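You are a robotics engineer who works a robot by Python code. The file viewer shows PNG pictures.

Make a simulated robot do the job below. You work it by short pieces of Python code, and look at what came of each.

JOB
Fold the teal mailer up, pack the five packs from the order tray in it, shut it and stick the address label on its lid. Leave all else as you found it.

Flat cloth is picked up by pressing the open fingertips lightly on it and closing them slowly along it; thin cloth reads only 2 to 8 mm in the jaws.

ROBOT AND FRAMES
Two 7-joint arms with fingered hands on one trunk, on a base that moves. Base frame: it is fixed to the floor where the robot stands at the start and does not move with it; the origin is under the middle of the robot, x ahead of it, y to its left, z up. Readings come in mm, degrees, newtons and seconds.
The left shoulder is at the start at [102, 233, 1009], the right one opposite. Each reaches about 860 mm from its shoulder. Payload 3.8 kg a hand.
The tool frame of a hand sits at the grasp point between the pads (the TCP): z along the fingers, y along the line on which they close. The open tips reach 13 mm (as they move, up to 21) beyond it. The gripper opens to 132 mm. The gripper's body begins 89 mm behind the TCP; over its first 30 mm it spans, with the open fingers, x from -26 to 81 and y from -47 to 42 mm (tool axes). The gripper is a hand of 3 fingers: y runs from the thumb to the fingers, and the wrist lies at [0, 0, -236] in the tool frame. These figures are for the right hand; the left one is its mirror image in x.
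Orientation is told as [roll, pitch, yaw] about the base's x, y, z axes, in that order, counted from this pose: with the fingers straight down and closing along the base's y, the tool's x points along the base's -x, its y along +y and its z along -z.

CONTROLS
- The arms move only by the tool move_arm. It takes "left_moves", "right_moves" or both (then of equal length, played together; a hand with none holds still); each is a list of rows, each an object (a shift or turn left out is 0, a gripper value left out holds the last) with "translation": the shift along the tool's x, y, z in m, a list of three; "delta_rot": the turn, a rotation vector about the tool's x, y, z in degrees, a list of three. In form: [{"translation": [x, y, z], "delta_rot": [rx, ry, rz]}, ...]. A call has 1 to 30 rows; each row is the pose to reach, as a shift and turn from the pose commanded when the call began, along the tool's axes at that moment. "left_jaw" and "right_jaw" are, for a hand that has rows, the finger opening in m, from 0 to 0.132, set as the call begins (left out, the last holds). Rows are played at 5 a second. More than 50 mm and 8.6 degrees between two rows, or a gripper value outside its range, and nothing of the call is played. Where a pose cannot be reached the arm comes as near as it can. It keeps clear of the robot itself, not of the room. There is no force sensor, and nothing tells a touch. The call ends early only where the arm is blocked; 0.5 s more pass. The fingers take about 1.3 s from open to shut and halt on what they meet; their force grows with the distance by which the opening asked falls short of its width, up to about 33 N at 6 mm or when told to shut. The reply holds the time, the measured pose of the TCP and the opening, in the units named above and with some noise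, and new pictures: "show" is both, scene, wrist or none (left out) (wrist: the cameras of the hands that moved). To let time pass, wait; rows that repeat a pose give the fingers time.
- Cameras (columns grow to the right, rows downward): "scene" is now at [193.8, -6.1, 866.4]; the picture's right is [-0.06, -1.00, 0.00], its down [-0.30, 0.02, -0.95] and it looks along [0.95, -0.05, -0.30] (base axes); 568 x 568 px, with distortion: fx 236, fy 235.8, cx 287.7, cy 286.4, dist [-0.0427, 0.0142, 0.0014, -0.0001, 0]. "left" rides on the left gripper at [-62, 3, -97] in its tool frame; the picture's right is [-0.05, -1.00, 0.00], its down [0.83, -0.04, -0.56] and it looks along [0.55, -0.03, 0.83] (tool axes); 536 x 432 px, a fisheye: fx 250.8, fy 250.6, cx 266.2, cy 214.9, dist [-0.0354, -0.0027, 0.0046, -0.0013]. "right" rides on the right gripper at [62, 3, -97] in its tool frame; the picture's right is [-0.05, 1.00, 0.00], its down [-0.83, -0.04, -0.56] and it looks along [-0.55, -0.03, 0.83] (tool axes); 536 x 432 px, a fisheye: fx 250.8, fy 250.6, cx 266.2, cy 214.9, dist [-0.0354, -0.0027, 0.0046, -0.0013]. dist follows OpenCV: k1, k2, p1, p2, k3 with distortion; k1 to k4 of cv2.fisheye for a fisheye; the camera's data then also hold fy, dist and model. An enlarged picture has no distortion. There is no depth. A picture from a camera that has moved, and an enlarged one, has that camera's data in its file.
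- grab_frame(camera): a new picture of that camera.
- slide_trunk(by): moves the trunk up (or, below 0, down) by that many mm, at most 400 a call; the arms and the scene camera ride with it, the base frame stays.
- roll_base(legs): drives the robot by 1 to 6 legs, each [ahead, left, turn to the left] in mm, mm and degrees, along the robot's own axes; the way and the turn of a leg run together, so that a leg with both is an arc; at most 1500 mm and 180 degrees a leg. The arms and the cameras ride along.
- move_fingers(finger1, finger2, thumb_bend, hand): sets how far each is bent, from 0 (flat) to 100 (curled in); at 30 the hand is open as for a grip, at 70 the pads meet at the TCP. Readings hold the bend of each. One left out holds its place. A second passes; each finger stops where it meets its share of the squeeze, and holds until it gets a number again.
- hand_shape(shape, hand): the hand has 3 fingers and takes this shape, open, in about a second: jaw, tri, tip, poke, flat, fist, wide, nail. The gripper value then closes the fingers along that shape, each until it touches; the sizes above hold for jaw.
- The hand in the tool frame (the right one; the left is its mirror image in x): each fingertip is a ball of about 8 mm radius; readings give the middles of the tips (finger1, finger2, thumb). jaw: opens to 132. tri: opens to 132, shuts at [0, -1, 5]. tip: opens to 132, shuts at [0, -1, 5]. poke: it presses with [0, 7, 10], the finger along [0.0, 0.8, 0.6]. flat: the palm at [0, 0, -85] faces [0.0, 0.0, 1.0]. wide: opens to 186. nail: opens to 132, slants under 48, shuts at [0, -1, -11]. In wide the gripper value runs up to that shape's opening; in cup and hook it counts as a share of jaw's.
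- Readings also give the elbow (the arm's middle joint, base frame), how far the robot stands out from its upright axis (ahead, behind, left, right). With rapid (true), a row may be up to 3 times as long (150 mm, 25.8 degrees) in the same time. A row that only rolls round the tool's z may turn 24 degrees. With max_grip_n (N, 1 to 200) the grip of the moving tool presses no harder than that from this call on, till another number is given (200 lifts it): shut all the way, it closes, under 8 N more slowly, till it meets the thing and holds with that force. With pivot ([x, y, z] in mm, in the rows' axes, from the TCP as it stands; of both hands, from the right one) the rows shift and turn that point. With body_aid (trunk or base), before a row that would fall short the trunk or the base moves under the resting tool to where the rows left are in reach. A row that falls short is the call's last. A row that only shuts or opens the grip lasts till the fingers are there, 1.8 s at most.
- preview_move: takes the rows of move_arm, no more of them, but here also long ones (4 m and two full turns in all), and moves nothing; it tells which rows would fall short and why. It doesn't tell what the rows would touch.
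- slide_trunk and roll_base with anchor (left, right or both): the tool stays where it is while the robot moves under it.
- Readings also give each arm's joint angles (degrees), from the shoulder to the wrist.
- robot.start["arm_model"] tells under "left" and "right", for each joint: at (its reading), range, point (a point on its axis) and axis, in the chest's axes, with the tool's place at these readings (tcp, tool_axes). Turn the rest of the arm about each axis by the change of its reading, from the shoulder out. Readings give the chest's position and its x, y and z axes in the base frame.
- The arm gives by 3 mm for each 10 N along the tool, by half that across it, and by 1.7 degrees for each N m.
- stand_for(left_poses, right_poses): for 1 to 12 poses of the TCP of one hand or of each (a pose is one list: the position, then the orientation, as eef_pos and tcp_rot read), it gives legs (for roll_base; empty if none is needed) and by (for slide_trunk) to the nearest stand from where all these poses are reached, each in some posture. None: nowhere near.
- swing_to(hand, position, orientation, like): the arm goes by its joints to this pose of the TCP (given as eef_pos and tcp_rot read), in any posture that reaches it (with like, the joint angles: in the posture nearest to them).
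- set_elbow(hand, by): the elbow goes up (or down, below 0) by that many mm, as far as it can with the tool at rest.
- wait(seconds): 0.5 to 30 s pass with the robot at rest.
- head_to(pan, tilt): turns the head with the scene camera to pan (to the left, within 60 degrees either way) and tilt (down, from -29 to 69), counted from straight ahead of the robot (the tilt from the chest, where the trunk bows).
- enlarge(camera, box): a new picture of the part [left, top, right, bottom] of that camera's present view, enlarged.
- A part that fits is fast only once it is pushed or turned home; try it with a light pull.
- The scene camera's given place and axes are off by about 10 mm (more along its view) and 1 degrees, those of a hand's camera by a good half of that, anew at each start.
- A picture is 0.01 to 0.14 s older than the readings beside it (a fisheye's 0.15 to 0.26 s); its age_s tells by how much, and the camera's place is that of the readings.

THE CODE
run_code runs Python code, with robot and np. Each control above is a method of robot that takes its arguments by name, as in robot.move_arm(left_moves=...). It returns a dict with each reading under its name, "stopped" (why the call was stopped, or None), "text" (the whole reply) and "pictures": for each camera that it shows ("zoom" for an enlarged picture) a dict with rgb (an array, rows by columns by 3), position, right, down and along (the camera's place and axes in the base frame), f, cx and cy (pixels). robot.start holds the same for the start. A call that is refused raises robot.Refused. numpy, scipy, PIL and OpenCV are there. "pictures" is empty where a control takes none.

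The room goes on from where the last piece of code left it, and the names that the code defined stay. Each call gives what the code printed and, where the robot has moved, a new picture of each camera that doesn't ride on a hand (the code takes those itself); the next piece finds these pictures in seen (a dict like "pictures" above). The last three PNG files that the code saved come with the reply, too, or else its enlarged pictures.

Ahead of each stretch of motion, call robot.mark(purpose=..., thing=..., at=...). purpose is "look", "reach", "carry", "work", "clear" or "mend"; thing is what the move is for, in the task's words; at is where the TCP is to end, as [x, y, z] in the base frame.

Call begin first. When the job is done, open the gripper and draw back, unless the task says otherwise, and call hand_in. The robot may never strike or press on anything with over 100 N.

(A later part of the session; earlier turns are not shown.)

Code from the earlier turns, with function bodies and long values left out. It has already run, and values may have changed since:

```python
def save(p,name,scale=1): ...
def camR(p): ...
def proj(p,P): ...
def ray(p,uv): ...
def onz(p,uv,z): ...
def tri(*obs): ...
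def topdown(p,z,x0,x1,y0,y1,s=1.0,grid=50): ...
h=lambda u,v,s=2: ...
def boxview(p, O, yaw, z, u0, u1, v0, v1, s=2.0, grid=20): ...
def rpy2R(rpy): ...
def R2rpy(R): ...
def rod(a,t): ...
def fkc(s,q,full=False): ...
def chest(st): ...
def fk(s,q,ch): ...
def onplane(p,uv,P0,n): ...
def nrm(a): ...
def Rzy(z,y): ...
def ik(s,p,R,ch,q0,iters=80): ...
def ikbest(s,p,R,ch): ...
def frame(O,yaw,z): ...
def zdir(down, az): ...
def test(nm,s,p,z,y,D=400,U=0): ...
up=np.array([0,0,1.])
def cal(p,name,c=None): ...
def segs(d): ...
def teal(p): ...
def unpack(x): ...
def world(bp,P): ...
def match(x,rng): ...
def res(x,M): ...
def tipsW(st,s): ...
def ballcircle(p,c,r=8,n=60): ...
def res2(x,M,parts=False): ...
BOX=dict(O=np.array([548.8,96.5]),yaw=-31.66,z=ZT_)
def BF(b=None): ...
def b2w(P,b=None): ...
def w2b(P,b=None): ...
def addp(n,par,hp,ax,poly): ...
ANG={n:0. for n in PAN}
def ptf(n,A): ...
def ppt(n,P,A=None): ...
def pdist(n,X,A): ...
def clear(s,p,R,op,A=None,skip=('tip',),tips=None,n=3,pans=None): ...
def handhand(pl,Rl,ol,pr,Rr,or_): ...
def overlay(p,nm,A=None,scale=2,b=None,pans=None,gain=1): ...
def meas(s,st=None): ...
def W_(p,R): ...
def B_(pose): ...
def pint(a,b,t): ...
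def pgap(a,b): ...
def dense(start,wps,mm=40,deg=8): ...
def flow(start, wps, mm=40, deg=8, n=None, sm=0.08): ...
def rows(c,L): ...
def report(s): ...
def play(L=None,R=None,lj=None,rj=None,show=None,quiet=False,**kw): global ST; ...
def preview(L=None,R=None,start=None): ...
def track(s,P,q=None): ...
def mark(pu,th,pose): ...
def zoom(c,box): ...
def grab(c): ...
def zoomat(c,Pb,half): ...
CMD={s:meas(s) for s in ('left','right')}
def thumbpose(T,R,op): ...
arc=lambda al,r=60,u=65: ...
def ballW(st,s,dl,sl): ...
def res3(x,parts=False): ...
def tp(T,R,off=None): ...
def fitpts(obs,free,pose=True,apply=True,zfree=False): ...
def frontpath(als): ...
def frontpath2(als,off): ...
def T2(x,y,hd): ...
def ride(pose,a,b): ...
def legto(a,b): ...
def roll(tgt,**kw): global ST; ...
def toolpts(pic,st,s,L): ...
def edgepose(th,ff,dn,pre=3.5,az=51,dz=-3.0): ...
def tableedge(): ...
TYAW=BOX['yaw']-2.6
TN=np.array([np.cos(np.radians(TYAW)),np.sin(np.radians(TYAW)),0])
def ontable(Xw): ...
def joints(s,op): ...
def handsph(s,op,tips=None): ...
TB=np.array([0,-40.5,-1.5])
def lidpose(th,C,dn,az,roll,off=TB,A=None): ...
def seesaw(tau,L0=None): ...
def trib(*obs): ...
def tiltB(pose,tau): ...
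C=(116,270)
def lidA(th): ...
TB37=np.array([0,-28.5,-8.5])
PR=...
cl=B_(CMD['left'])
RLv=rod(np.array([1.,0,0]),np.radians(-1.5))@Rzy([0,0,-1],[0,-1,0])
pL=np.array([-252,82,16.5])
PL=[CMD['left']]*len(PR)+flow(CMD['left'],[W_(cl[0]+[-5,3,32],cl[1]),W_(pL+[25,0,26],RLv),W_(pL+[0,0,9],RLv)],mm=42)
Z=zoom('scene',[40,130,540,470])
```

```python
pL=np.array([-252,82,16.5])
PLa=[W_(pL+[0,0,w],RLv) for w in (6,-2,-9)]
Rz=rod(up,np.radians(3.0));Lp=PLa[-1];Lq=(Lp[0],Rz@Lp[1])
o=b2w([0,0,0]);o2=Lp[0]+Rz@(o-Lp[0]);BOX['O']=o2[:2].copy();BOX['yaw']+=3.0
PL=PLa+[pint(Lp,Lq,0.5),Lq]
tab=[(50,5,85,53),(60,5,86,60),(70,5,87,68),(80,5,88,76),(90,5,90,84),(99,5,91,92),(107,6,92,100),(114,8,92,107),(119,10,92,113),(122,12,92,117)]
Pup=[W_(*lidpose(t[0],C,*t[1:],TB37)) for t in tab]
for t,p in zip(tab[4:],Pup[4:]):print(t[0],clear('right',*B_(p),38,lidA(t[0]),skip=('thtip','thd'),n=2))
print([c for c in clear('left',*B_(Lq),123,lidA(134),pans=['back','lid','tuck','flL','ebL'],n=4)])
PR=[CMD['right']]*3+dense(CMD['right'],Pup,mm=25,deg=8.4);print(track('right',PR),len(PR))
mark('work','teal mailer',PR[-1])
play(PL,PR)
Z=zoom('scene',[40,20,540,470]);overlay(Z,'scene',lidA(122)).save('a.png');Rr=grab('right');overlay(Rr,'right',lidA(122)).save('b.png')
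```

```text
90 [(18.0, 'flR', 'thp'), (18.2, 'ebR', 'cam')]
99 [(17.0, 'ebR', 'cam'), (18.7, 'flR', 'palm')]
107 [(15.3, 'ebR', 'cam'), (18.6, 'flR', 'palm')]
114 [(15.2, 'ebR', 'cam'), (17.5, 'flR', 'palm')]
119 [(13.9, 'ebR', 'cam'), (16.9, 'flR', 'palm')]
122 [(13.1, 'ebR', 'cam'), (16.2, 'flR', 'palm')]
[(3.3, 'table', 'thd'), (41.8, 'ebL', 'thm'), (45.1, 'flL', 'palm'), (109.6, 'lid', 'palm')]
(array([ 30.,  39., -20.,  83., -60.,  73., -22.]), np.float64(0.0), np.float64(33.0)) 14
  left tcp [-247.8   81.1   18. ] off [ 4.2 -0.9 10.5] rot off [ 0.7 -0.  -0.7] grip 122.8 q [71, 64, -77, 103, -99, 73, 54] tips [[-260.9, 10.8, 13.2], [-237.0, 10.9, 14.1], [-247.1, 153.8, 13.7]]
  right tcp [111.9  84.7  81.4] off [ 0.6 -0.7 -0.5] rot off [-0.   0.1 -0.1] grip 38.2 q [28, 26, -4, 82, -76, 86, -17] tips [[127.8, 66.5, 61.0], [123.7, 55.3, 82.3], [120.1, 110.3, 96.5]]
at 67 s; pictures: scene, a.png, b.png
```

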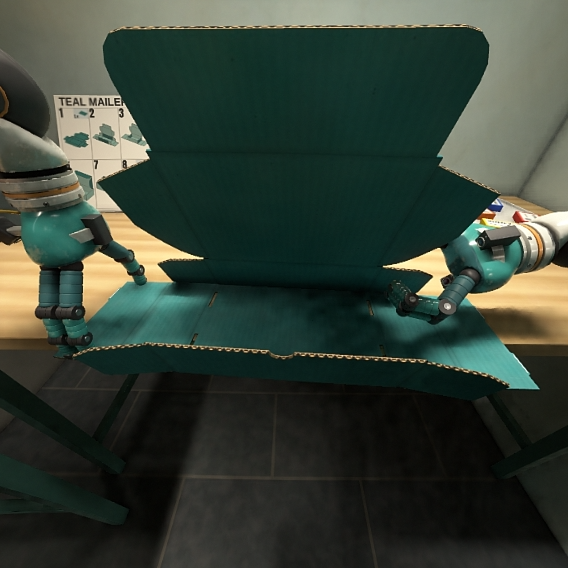

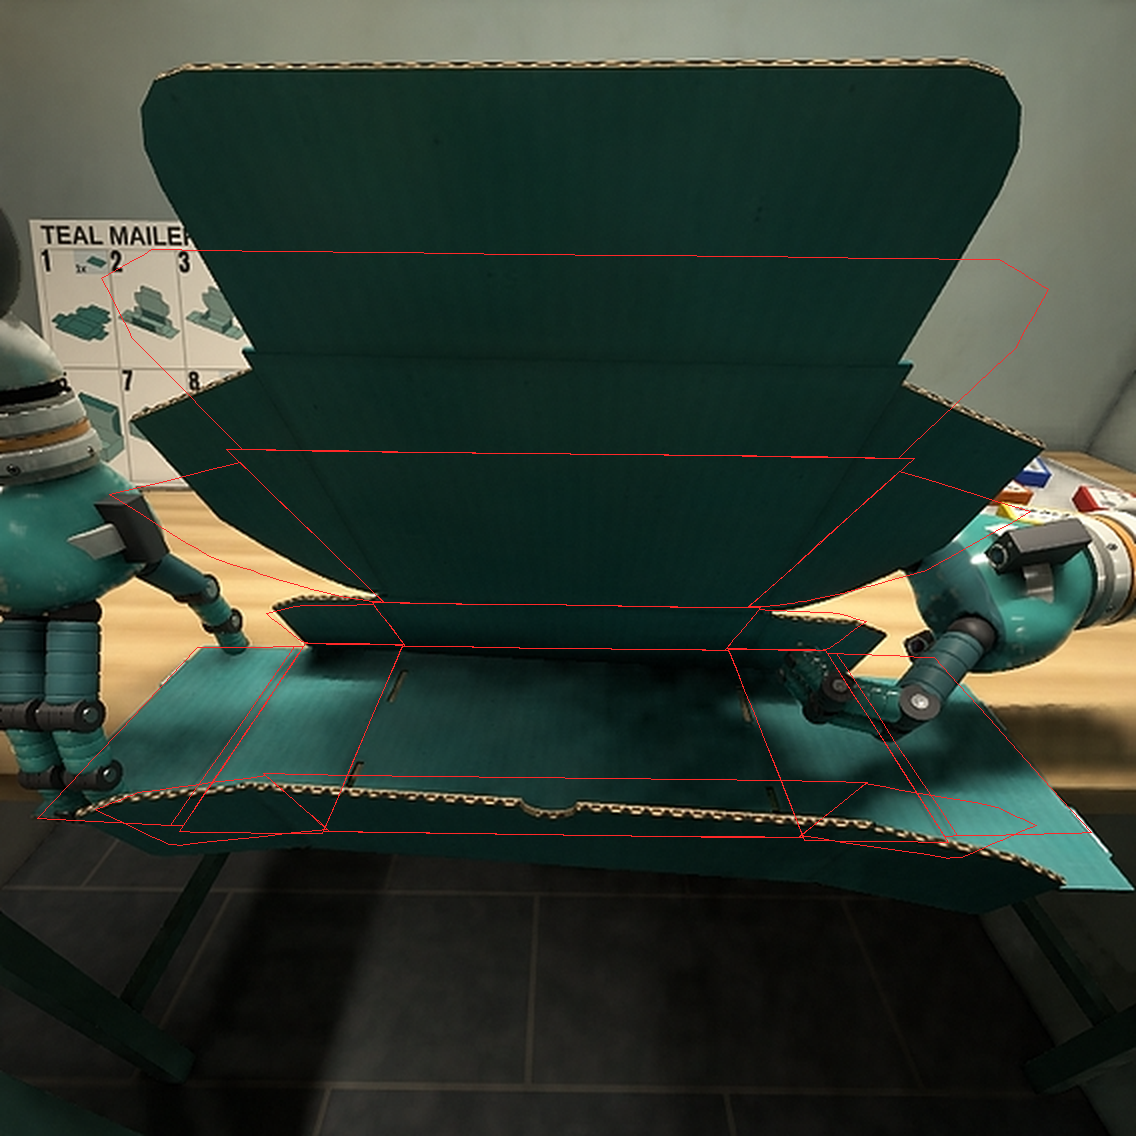

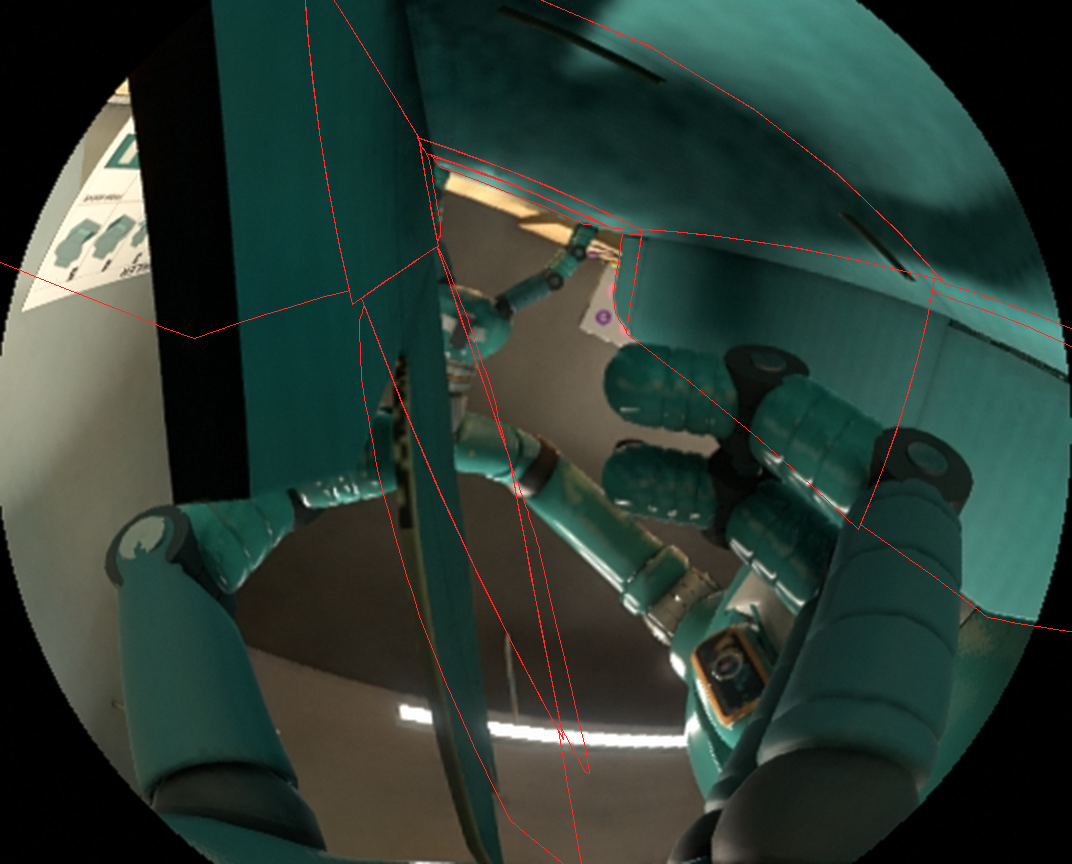

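```python
ANG.update(back=112,lid=6)
fitpts([(Z,'scene','ebL',(-201,220.5,1.5),h(274,608)),(Z,'scene','ebR',(201,220.5,1.5),h(885,633)),(Z,'scene','flL',(-181,368.5,1.5),h(133,417)),(Z,'scene','flR',(181,368.5,1.5),h(1043,446)),(Z,'scene','lid',(-115.5,399,1.5),h(243,350)),(Z,'scene','lid',(115.5,399,1.5),h(911,363)),(Z,'scene','base',(-120,124.8,3),h(398,686)),(Z,'scene','base',(120,124.8,3),h(745,703)),(Z,'scene','inL',(-282.3,157.5,3),h(199,647)),(Z,'scene','inR',(282.3,5.5,3),h(1134,887)),(Z,'scene','front',(0,-75.5,1.5),h(550,803))],['back','lid','front','flR'])
report('left');report('right')
overlay(Rr,'right').save('b.png')
print(clear('right',*B_(meas('right')),38,skip=(),n=5))
print(ppt('lid',[0,0,0]));Rm,tm=ptf('lid',ANG);print('thumb in lid frame',((B_(meas('right'))[0]+B_(meas('right'))[1]@TB37-tm)@Rm).round(1))
```

```text
O [452.4 113.8] yaw -23.42 d [ -4.4 -15.8] -3.04 {'back': 113.2, 'lid': 2.7, 'front': 76.1, 'flR': 1.9} res [2.  0.7 0.7 0.1 0.5 0.3 0.7 0.5 1.4 0.3 0.4]
  left tcp [-248.2   83.9   18. ] off [ 4.2 -0.7 10.5] rot off [ 0.7  0.  -0.7] grip 122.8 q [71, 64, -77, 103, -99, 73, 54] tips [[-257.5, 13.0, 13.2], [-233.6, 14.3, 14.1], [-251.3, 156.4, 13.7]]
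  right tcp [110.8 106.5  81.4] off [ 0.6 -0.7 -0.5] rot off [-0.   0.1 -0.1] grip 38.2 q [28, 26, -4, 82, -76, 86, -17] tips [[127.7, 89.2, 61.0], [124.2, 77.8, 82.3], [117.7, 132.5, 96.5]]
[(0.0, 'lid', 'thtip'), (0.3, 'flR', 'thtip'), (4.6, 'ebR', 'cam'), (15.1, 'back', 'thtip'), (25.1, 'inR', 'cam')]
[   0.          238.653887   -143.06396975]
thumb in lid frame [114.2 261.3  -8.4]
at 67 s; pictures: b.png
```

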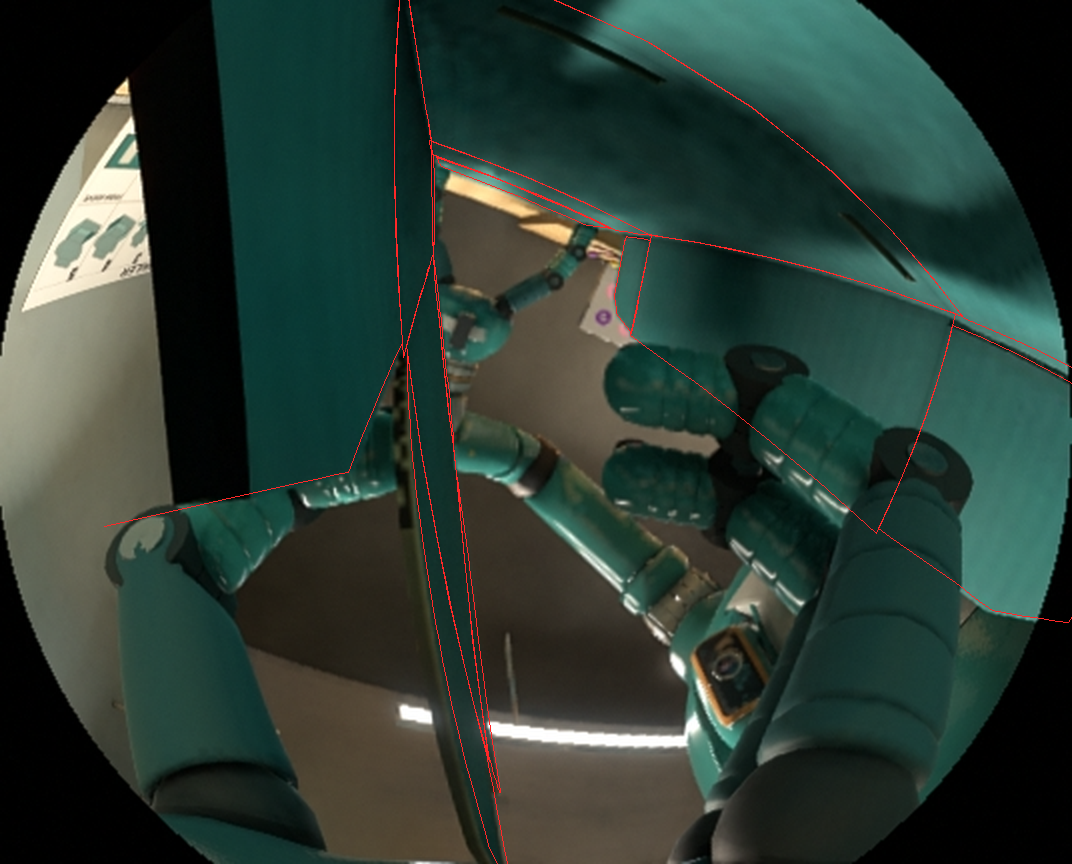

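```python
def about(pose,pv,ax,deg):
    p,R=B_(pose);M=rod(nrm(ax),np.radians(deg));pv=np.asarray(pv,float);return W_(pv+M@(p-pv),M@R)
c0=CMD['right'];P=[about(c0,[0,163,1.5],[1,0,0],d) for d in (7,13,18,21.5)]
print(clear('right',*B_(P[-1]),38,dict(back=134),skip=('thtip','thd'),n=4),track('right',P))
mark('work','teal mailer',P[-1])
play(None,P);report('left')
Z=zoom('scene',[40,20,540,470]);overlay(Z,'scene',dict(back=133)).save('a.png');Rr=grab('right');overlay(Rr,'right',dict(back=133)).save('b.png')
```

```text
[(1.3, 'outR', 'f1m'), (4.0, 'ebR', 'cam'), (5.8, 'table', 'f1m'), (7.9, 'base', 'f1d')] (array([ 21.,  31., -10.,  89., -73.,  74., -40.]), np.float64(0.0), np.float64(33.3))
  right tcp [112.5  80.2  56.6] off [ 2.3 -1.4  0.7] rot off [-0.1 -0.2  0.1] grip 37.4 q [20, 25, -3, 90, -80, 81, -38] tips [[129.5, 71.6, 31.4], [126.0, 53.2, 47.1], [119.2, 98.9, 80.2]]
  left tcp [-248.1   83.9   18.3] off [ 4.3 -0.6 10.8] rot off [ 0.8  0.  -0.6] grip 123.2 q [71, 64, -77, 103, -99, 73, 54] tips [[-257.3, 13.0, 13.4], [-233.4, 14.4, 14.3], [-250.7, 154.5, 13.1]]
at 69 s; pictures: scene, a.png, b.png
```

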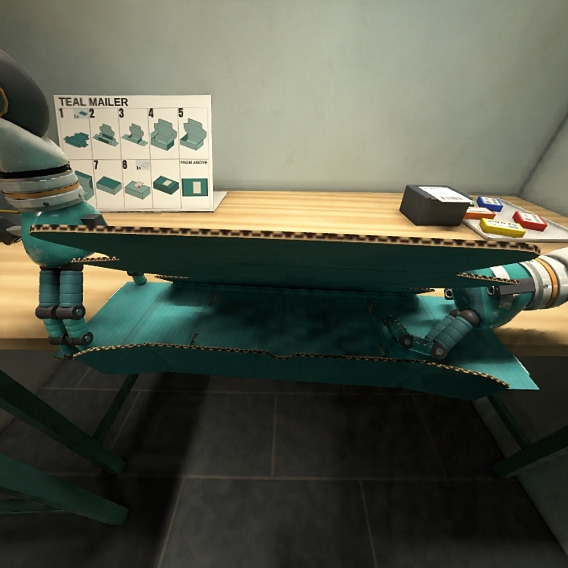

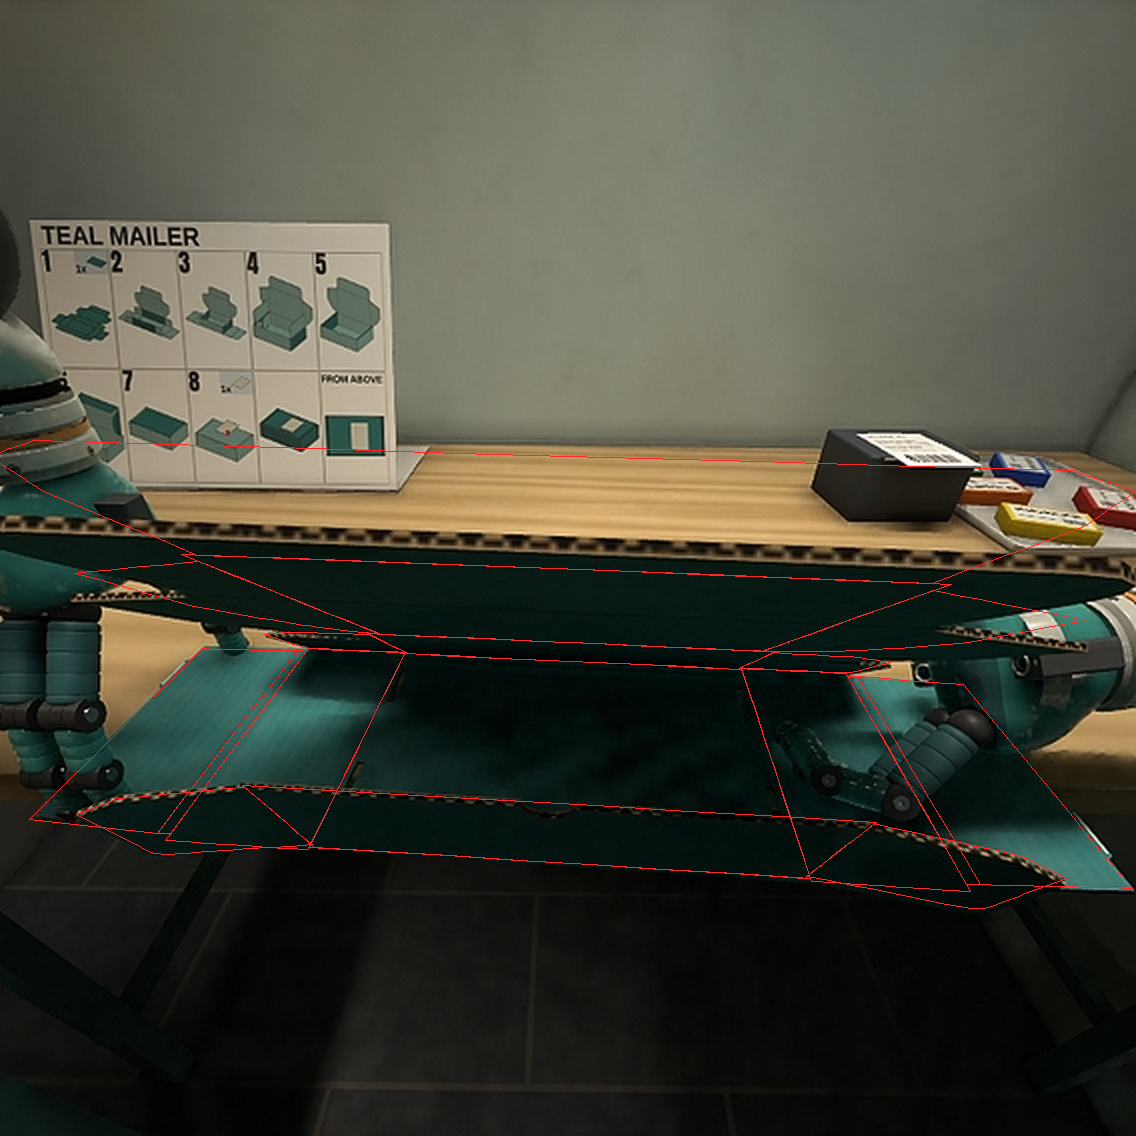

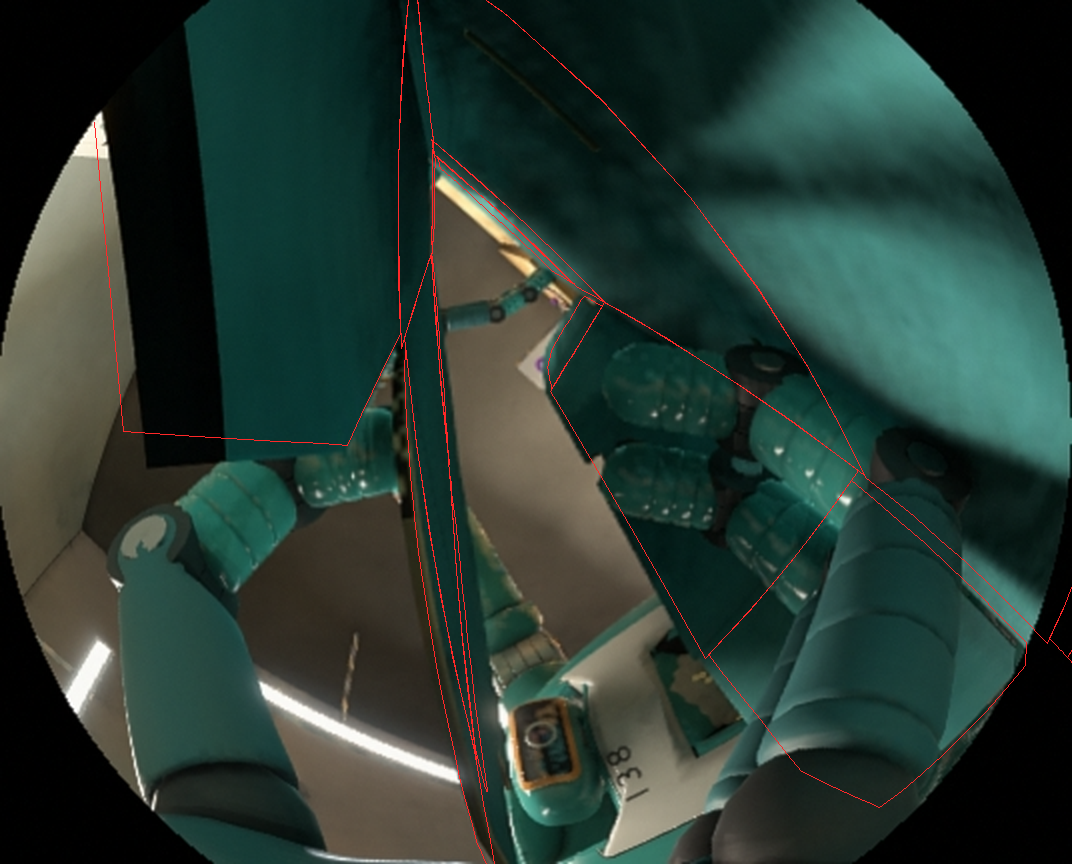

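```python
c0=CMD['right']
PR=[about(c0,[0,163,1.5],[1,0,0],d) for d in (-8,-16,-24,-32,-40,-48,-56,-63)]
e=B_(PR[-1]);Rear=Rzy(zdir(35,90),[0,-1,0])
PR+=flow(PR[-1],[W_(e[0]+[75,0,0],e[1]),W_([235,150,70],Rear)],mm=40)
cl=B_(CMD['left']);pL=np.array([-40,88,16.5]);RLd=rod(np.array([1.,0,0]),np.radians(-1))@Rzy([0,0,-1],[-0.6,-0.8,0])
PL=[CMD['left']]*8+flow(CMD['left'],[W_(cl[0]+[10,3,34],cl[1]),W_(pL+[-25,0,26],RLd),W_(pL+[0,0,9],RLd)],mm=42)
print(len(PR),len(PL),track('right',PR),track('left',PL))
print([clear('right',*B_(p),38,dict(back=76,lid=0),skip=(),n=1)[0] for p in PR[7:]])
print([clear('left',*B_(p),126,dict(back=76,lid=0),skip=(),pans=['front','efL','back','ebL','lid','flL'],n=2) for p in PL[10:]])
```

```text
14 15 (array([ 43.,  63., -41.,  80., -53.,  66.,   4.]), np.float64(0.0), np.float64(20.4)) (array([ 88.,  36., -89.,  94., -96.,  72.,  37.]), np.float64(0.0), np.float64(40.6))
[(4.1, 'ebR', 'cam'), (8.5, 'flR', 'thtip'), (25.0, 'ebR', 'thtip'), (24.7, 'ebR', 'thtip'), (24.4, 'ebR', 'thtip'), (27.9, 'ebR', 'thtip'), (35.6, 'ebR', 'thtip')]
[[(3.5, 'ebL', 'thtip'), (19.7, 'efL', 'f2tip')], [(6.0, 'back', 'thtip'), (9.2, 'ebL', 'thtip')], [(9.6, 'back', 'thtip'), (17.5, 'efL', 'f2tip')], [(13.8, 'back', 'thtip'), (20.1, 'front', 'f2tip')], [(10.3, 'table', 'thtip'), (11.5, 'back', 'thtip')]]
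at 69 s; pictures: none, as the robot has not moved
```

```python
PL=[CMD['left']]*8+flow(CMD['left'],[W_(cl[0]+[8,-5,36],pint(cl,(cl[0],RLd),0.25)[1]),W_(pL+[-25,-4,28],RLd),W_(pL+[0,0,9],RLd)],mm=42)
mark('clear','teal mailer',PR[-1])
play(PL,PR,lj=127)
Z=zoom('scene',[60,40,540,470]);overlay(Z,'scene',dict(back=76,lid=0)).save('a.png');Rr=grab('right');overlay(Rr,'right',dict(back=76,lid=0)).save('b.png')
```

```text
left tcp [-38.6  88.2  23.9] off [ 1.4  0.2 -1.6] rot off [0.3 0.2 0.2] grip 128.5 q [82, 35, -80, 94, -101, 79, 37] tips [[-91.6, 37.7, 18.7], [-72.3, 23.3, 18.9], [5.0, 146.1, 18.8]]
  right tcp [236.  150.1  71.4] off [1.  0.1 1.4] rot off [-0.2  0.  -0.1] grip 38.0 q [32, 44, -7, 80, -81, 87, 14] tips [[251.7, 122.9, 67.8], [237.7, 123.0, 87.8], [245.2, 178.1, 77.6]]
at 73 s; pictures: scene, a.png, b.png
```

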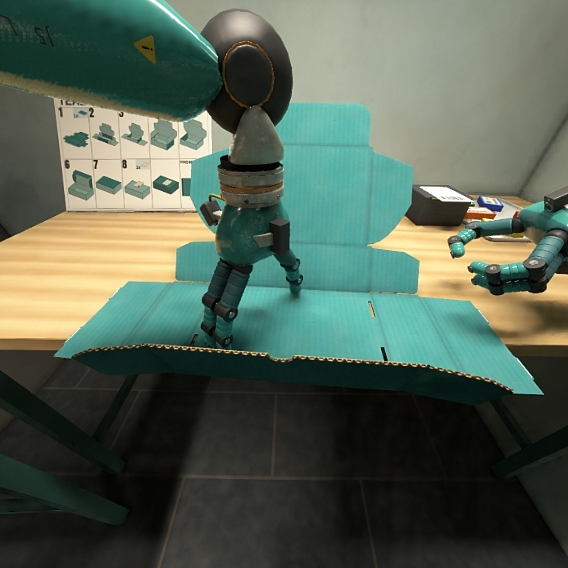

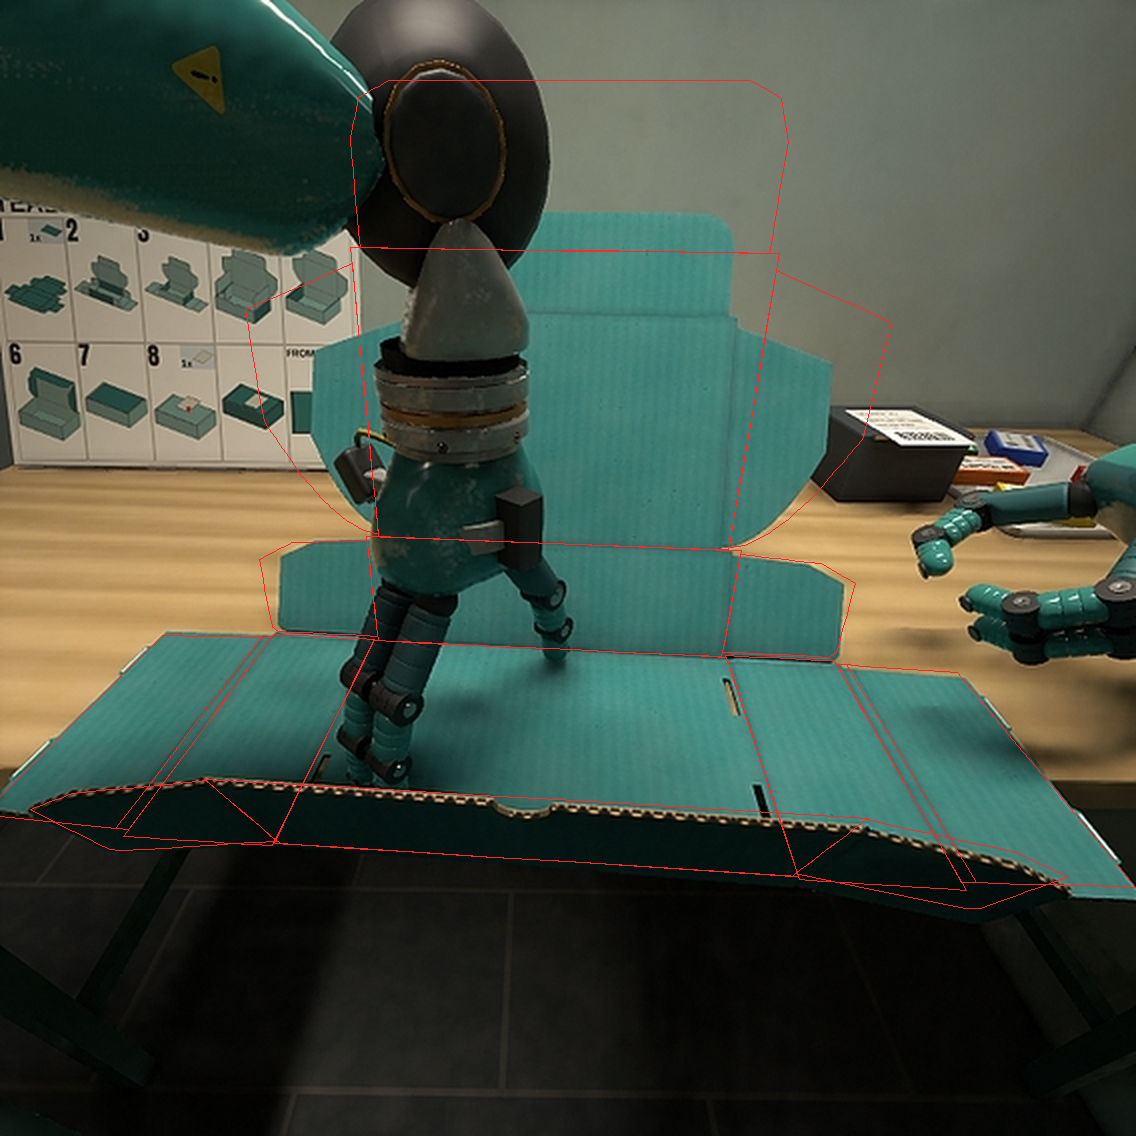

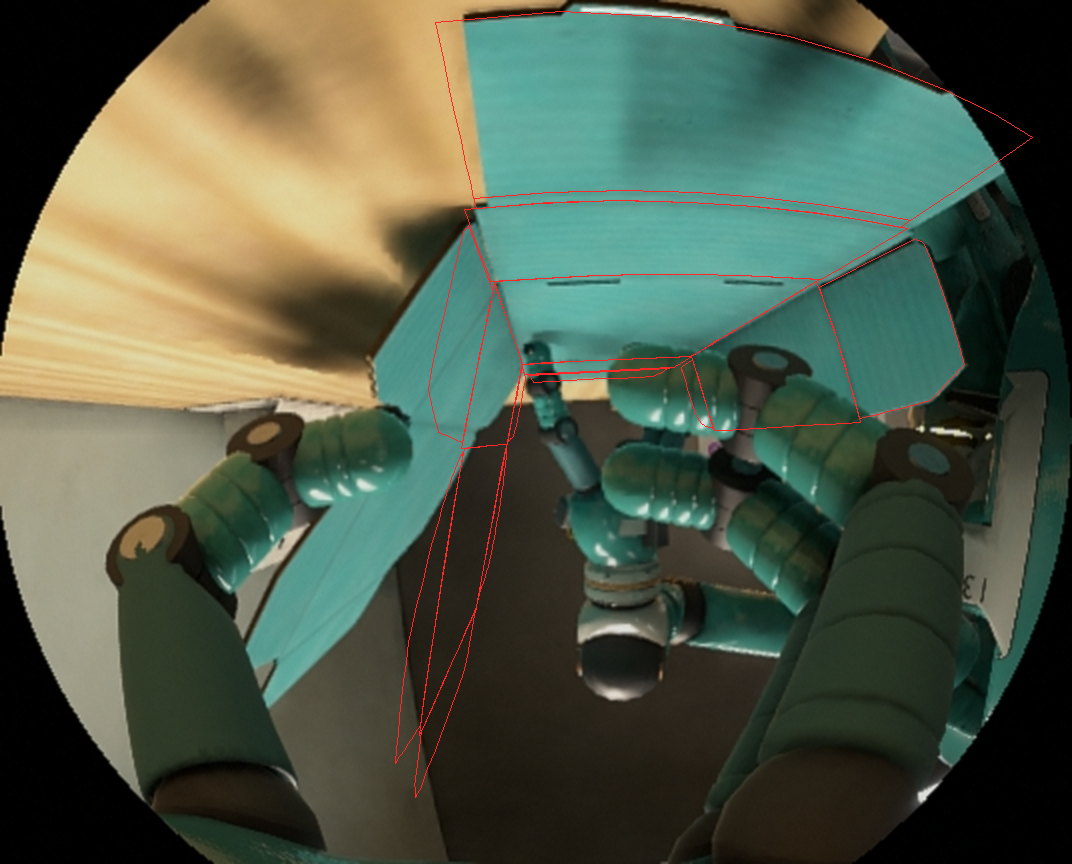

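```python
ANG.update(back=58,lid=-3,flR=0)
fitpts([(Z,'scene','ebL',(-201,220.5,1.5),h(281,557)),(Z,'scene','ebR',(201,220.5,1.5),h(843,584)),(Z,'scene','flL',(-181,368.5,1.5),h(315,351)),(Z,'scene','flR',(181,368.5,1.5),h(831,361)),(Z,'scene','lid',(115.5,399,1.5),h(737,317)),(Z,'scene','base',(120,124.8,3),h(731,697)),(Z,'scene','inL',(-282.3,157.5,3),h(167,632)),(Z,'scene','inR',(282.3,157.5,3),h(964,679)),(Z,'scene','front',(0,-75.5,1.5),h(524,805)),(Rr,'right','ebR',(201,220.5,1.5),h(372,358)),(Rr,'right','inR',(282.3,157.5,3),h(465,19)),(Rr,'right','efR',(201,-57.5,1.5),h(964,366))],['back','lid','front','efR'])
def foldsim(s,poses,op,pans,A=None,step=1.0,hi=140):
    A={**ANG,**(A or {})};out=[]
    for pose in poses:
        p,R=B_(pose);S,nm=handsph(s,op);X=p+S[:,:3]@R.T;row=[]
        for pn in pans:
            who=''
            while A[pn]<hi:
                d=pdist(pn,X,A)-S[:,3]
                if d.min()>-0.2:break
                who=nm[d.argmin()];A[pn]+=step
            Rm,tm=ptf(pn,A);i=d.argmin();row+=[round(A[pn]),who,((X[i]-tm)@Rm).round().tolist() if who else round(d.min())]
        out.append(row)
    return out
def earT(pn,ang,r,hh,A=None,gap=9.7):
    sg=1 if pn[-1]=='R' else -1;v=-hh if pn[1]=='f' else 163+hh
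    return ppt(pn,[sg*(123.5+r),v,1.5-gap],{**(A or {}),pn:ang})
FB=np.array([0,28,-8.0])
P=[tp(earT('efR',a,r,38),Rear,FB) for a,r in ((-14,58),(0,58),(20,58),(40,58),(60,58),(80,58),(100,58),(115,58),(124,58))]
for p,row in zip(P,foldsim('right',P,38,['efR'])):print(B_(p)[0].round(),row,clear('right',*B_(p),38,dict(efR=row[0]),skip=(),pans=['front','outR','inR','base','ebR'],n=1))
print(track('right',P))
```

```text
O [451.5 115.3] yaw -24.32 d [-1.1 -1.4] -0.91 {'back': 52.2, 'lid': 2.7, 'front': 74.9, 'efR': -4.3} res [0.4 0.3 0.5 2.3 0.4 0.9 1.  1.6 0.3 0.1 0.5 0.2]
[171.  -5.  28.] [-4, '', 8] [(19.3, 'inR', 'cam')]
[175.   9.  31.] [3, 'f2tip', [174.0, -47.0, -9.0]] [(20.9, 'outR', 'f1tip')]
[175.  28.  36.] [25, 'f2tip', [175.0, -47.0, -8.0]] [(19.8, 'outR', 'f1tip')]
[168.  47.  41.] [47, 'f2tip', [177.0, -47.0, -8.0]] [(24.8, 'outR', 'f1tip')]
[154.  62.  45.] [68, 'f2tip', [179.0, -47.0, -9.0]] [(28.8, 'outR', 'f1tip')]
[137.  72.  48.] [88, 'f2tip', [181.0, -47.0, -9.0]] [(31.4, 'outR', 'f1tip')]
[116.  75.  49.] [107, 'f2tip', [184.0, -47.0, -9.0]] [(29.5, 'front', 'f2m')]
[101.  73.  48.] [125, 'f2d', [165.0, -58.0, -9.0]] [(22.1, 'front', 'f1m')]
[93. 70. 48.] [137, 'f2d', [166.0, -58.0, -9.0]] [(16.9, 'front', 'f1m')]
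(array([ 27.,  45., -26., 106., -89.,  63.,  34.]), np.float64(0.0), np.float64(29.1))
at 73 s; pictures: none, as the robot has not moved
```

```python
CMD['left']=(CMD['left'][0]+BF()[1]@np.array([1.0,0,-1.0]),CMD['left'][1])
PL=[W_(pL+[0,0,w],RLd) for w in (2,-4,-9)]
a=np.array([*BOX['O'],BOX['yaw']]);o=b2w([0,0,0]);o2=o+TN*(-38-ontable(o));b=np.array([o2[0],o2[1],TYAW+0.6]);print(a,b)
Lq=ride(PL[-1],a,b);PL+=[pint(PL[-1],Lq,t) for t in (.35,.7,1)]
BOX['O']=b[:2].copy();BOX['yaw']=TYAW
PR=flow(CMD['right'],[W_([245,40,60],Rear),W_([232,-8,36],Rear),tp(earT('efR',-16,66,38),Rear,FB)],mm=35)
print([clear('right',*B_(p),38,skip=(),n=1)[0] for p in PR])
mark('reach','teal mailer',PR[-1])
```

```text
[451.54333233 115.34681867 -24.32465025] [465.6901919  110.10496978 -19.73122559]
[(49.6, 'inR', 'f1tip'), (45.9, 'inR', 'f1tip'), (38.4, 'inR', 'f1tip'), (25.5, 'efR', 'f2tip'), (10.0, 'efR', 'f2tip'), (11.6, 'efR', 'f2tip')]
at 73 s; pictures: none, as the robot has not moved
```

```python
play(PL,PR)
Z=zoom('scene',[60,40,540,470]);overlay(Z,'scene').save('a.png');Rr=grab('right');overlay(Rr,'right').save('b.png')
```

```text
left tcp [-33.6  81.7  17.5] off [ 7.3 -5.8 10. ] rot off [ 0.4 -0.5 -1.1] grip 127.5 q [81, 35, -80, 92, -102, 78, 37] tips [[-88.1, 31.0, 13.2], [-68.7, 15.9, 12.7], [12.0, 140.9, 13.3]]
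  right tcp [179.2  -7.3  28.2] off [1.5 1.2 1.7] rot off [-0.4 -0.2 -0.2] grip 38.5 q [12, 42, -8, 108, -87, 79, 21] tips [[194.9, -34.5, 24.7], [180.8, -34.3, 44.7], [188.4, 20.8, 34.3]]
at 75 s; pictures: scene, a.png, b.png
```

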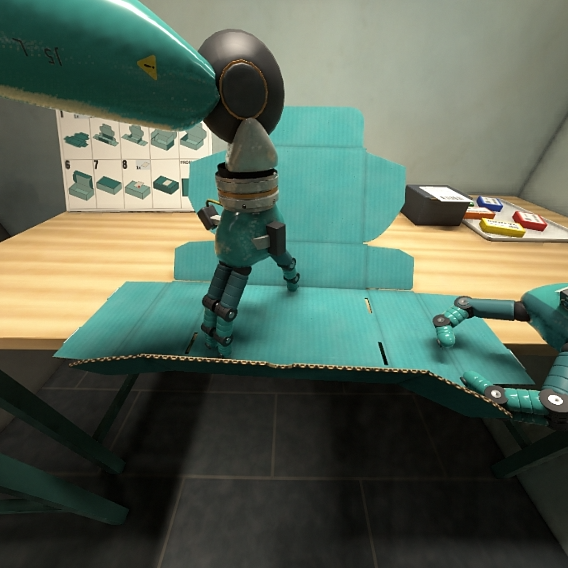

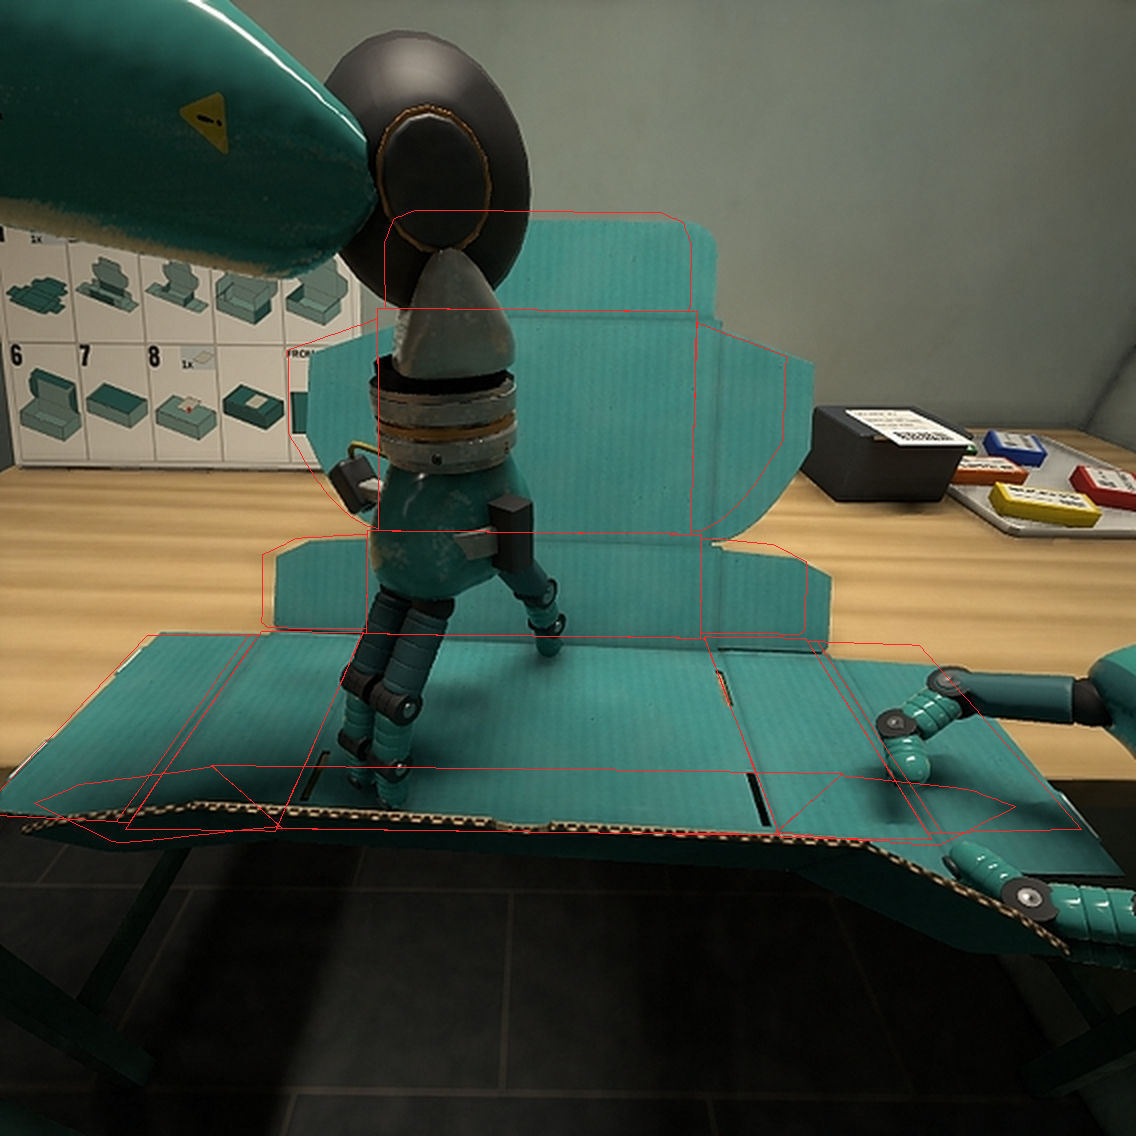

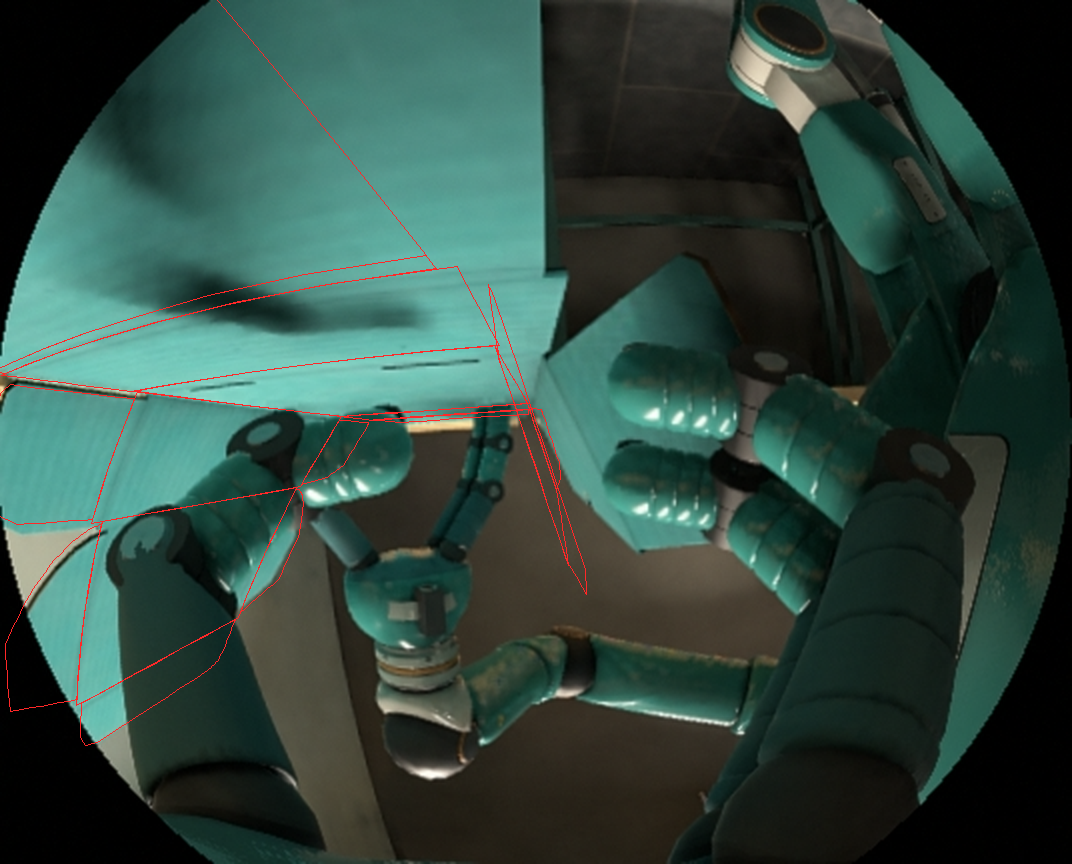

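```python
c=B_(CMD['right']);PR=flow(CMD['right'],[W_(c[0]+[15,22,3],c[1]),W_(c[0]+[58,14,6],c[1])],mm=25)
mark('mend','teal mailer',PR[-1])
play(None,PR);report('left')
Z=zoom('scene',[40,40,560,470]);save(Z,'a.png',2);Rr=grab('right');save(Rr,'b.png',2)
```

```text
right tcp [235.9   5.6  34.1] off [0.2 0.1 1.6] rot off [-0.3 -0.2 -0.3] grip 38.0 q [12, 46, -3, 101, -81, 84, 15] tips [[251.6, -21.6, 30.6], [237.5, -21.4, 50.5], [244.9, 34.5, 40.0]]
  left tcp [-33.3  83.5  17.5] off [ 7.7 -4.1 10. ] rot off [ 0.3 -0.3 -0.9] grip 126.9 q [81, 35, -80, 92, -102, 78, 37] tips [[-86.0, 33.8, 13.1], [-66.6, 18.6, 13.0], [11.0, 141.8, 13.7]]
at 76 s; pictures: scene, a.png, b.png
```

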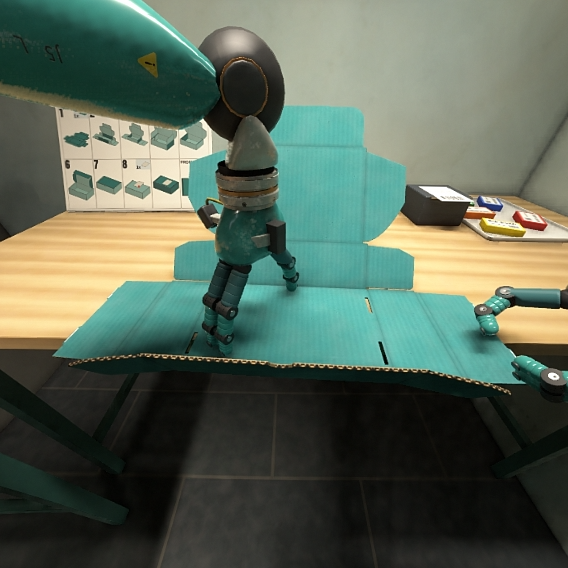

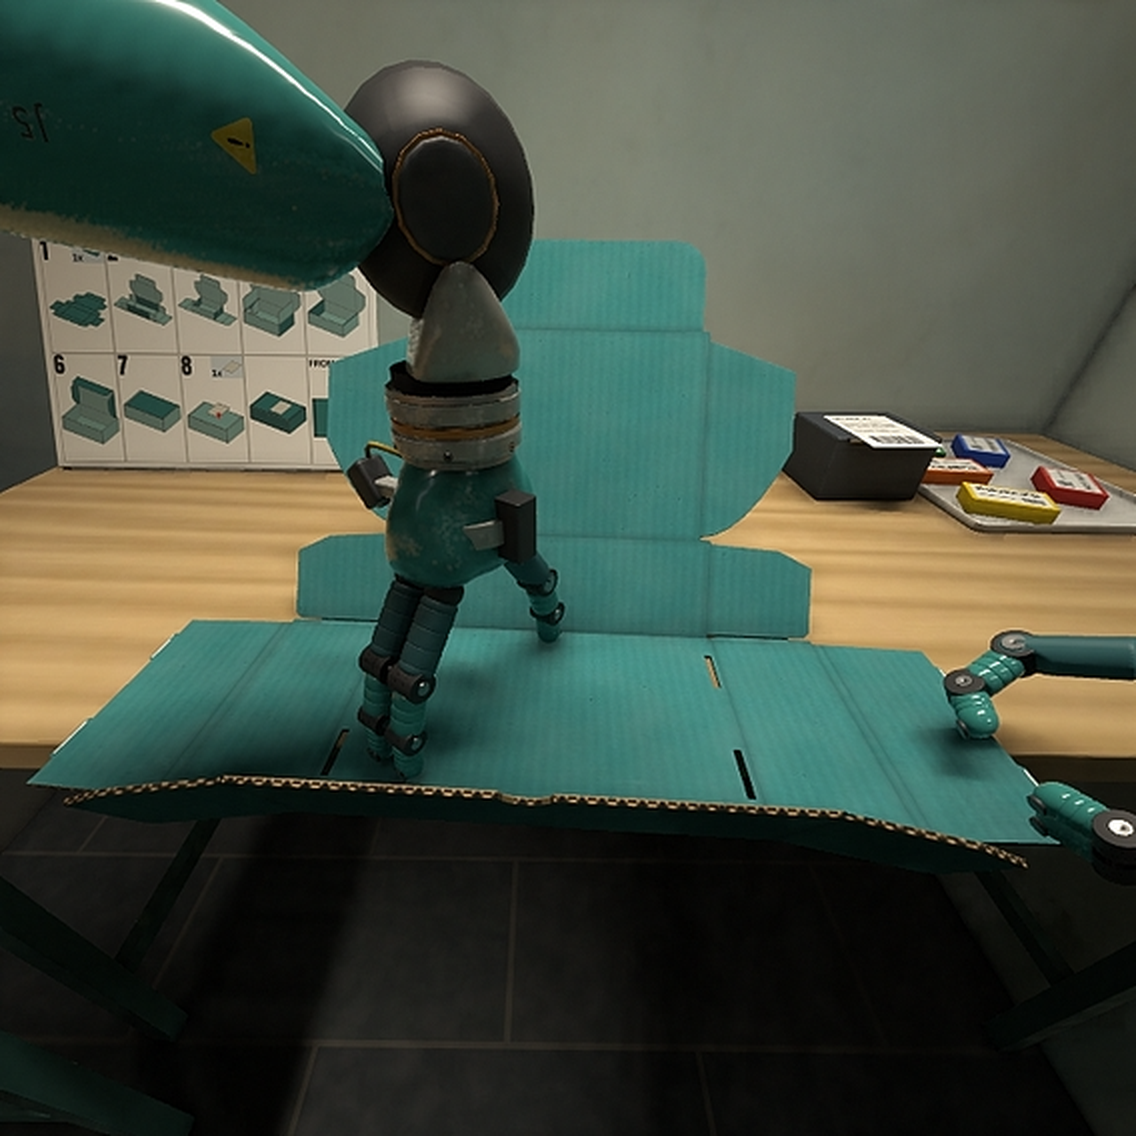

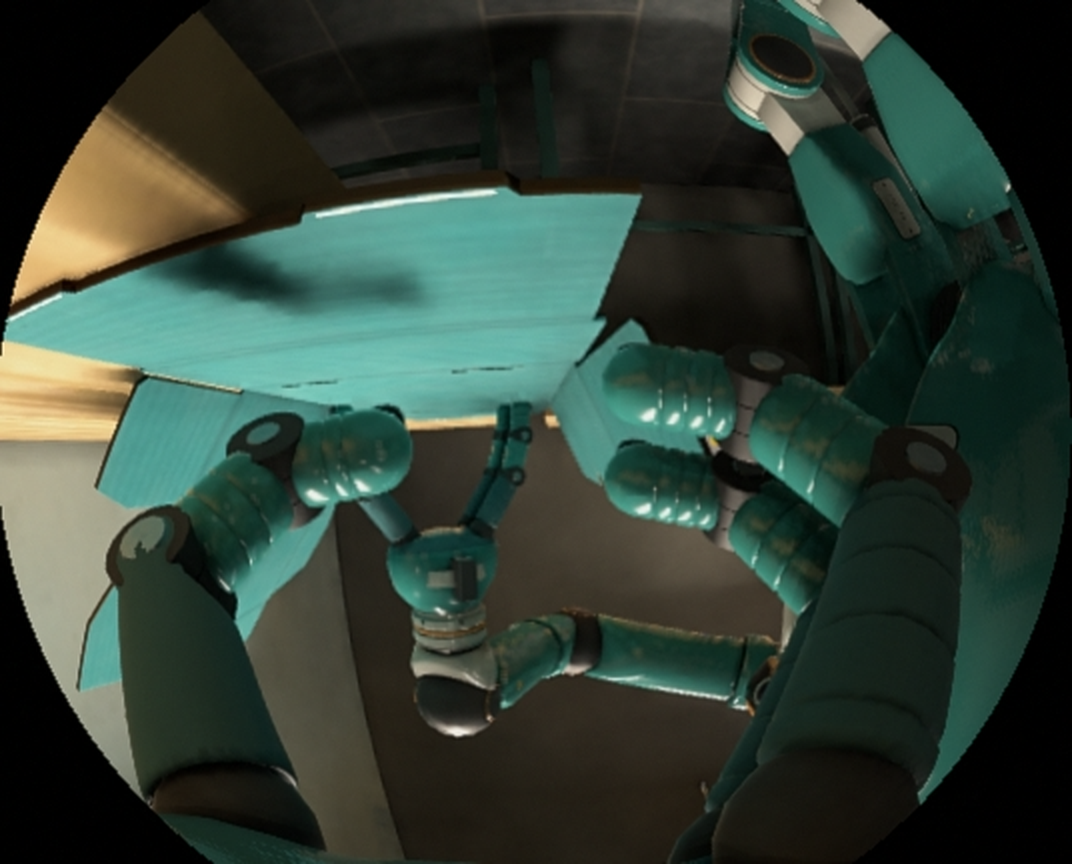

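```python
fitpts([(Z,'scene','ebL',(-201,220.5,1.5),h(300,548)),(Z,'scene','ebR',(201,220.5,1.5),h(811,569)),(Z,'scene','flL',(-181,368.5,1.5),h(329,364)),(Z,'scene','flR',(181,368.5,1.5),h(795,373)),(Z,'scene','lid',(115.5,399,1.5),h(709,332)),(Z,'scene','base',(120,124.8,3),h(712,671)),(Z,'scene','base',(120,38.2,3),h(744,774)),(Z,'scene','base',(-120,38.2,3),h(335,752)),(Z,'scene','inL',(-282.3,157.5,3),h(192,620)),(Z,'scene','inL',(-282.3,5.5,3),h(28,782)),(Z,'scene','inR',(282.3,157.5,3),h(921,652)),(Z,'scene','front',(0,-75.5,1.5),h(525,796)),(Z,'scene','front',(-123.5,-75.5,1.5),h(222,778)),(Z,'scene','efL',(-201,-57.5,1.5),h(65,803)),(Z,'scene','efR',(201,-57.5,1.5),h(1026,865)),(Rr,'right','inR',(282.3,5.5,3),h(640,195))],['back','lid','front','efR','efL'])
overlay(Z,'scene').save('a.png');report('left')
```

```text
O [455.4 113.8] yaw -23.14 d [  0.1 -10.9] -2.81 {'back': 51.5, 'lid': 1.9, 'front': 66.3, 'efR': -9.4, 'efL': -7.9} res [1.6 0.3 0.6 0.6 0.6 0.2 1.  0.9 0.2 0.7 0.6 0.3 0.4 0.6 0.1 4.1]
  left tcp [-37.9  92.6  17.5] off [ 7.8 -3.7 10. ] rot off [ 0.3 -0.3 -0.9] grip 126.9 q [81, 35, -80, 92, -102, 78, 37] tips [[-88.2, 40.5, 13.1], [-68.0, 26.2, 13.0], [3.5, 153.1, 13.7]]
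at 76 s; pictures: a.png
```

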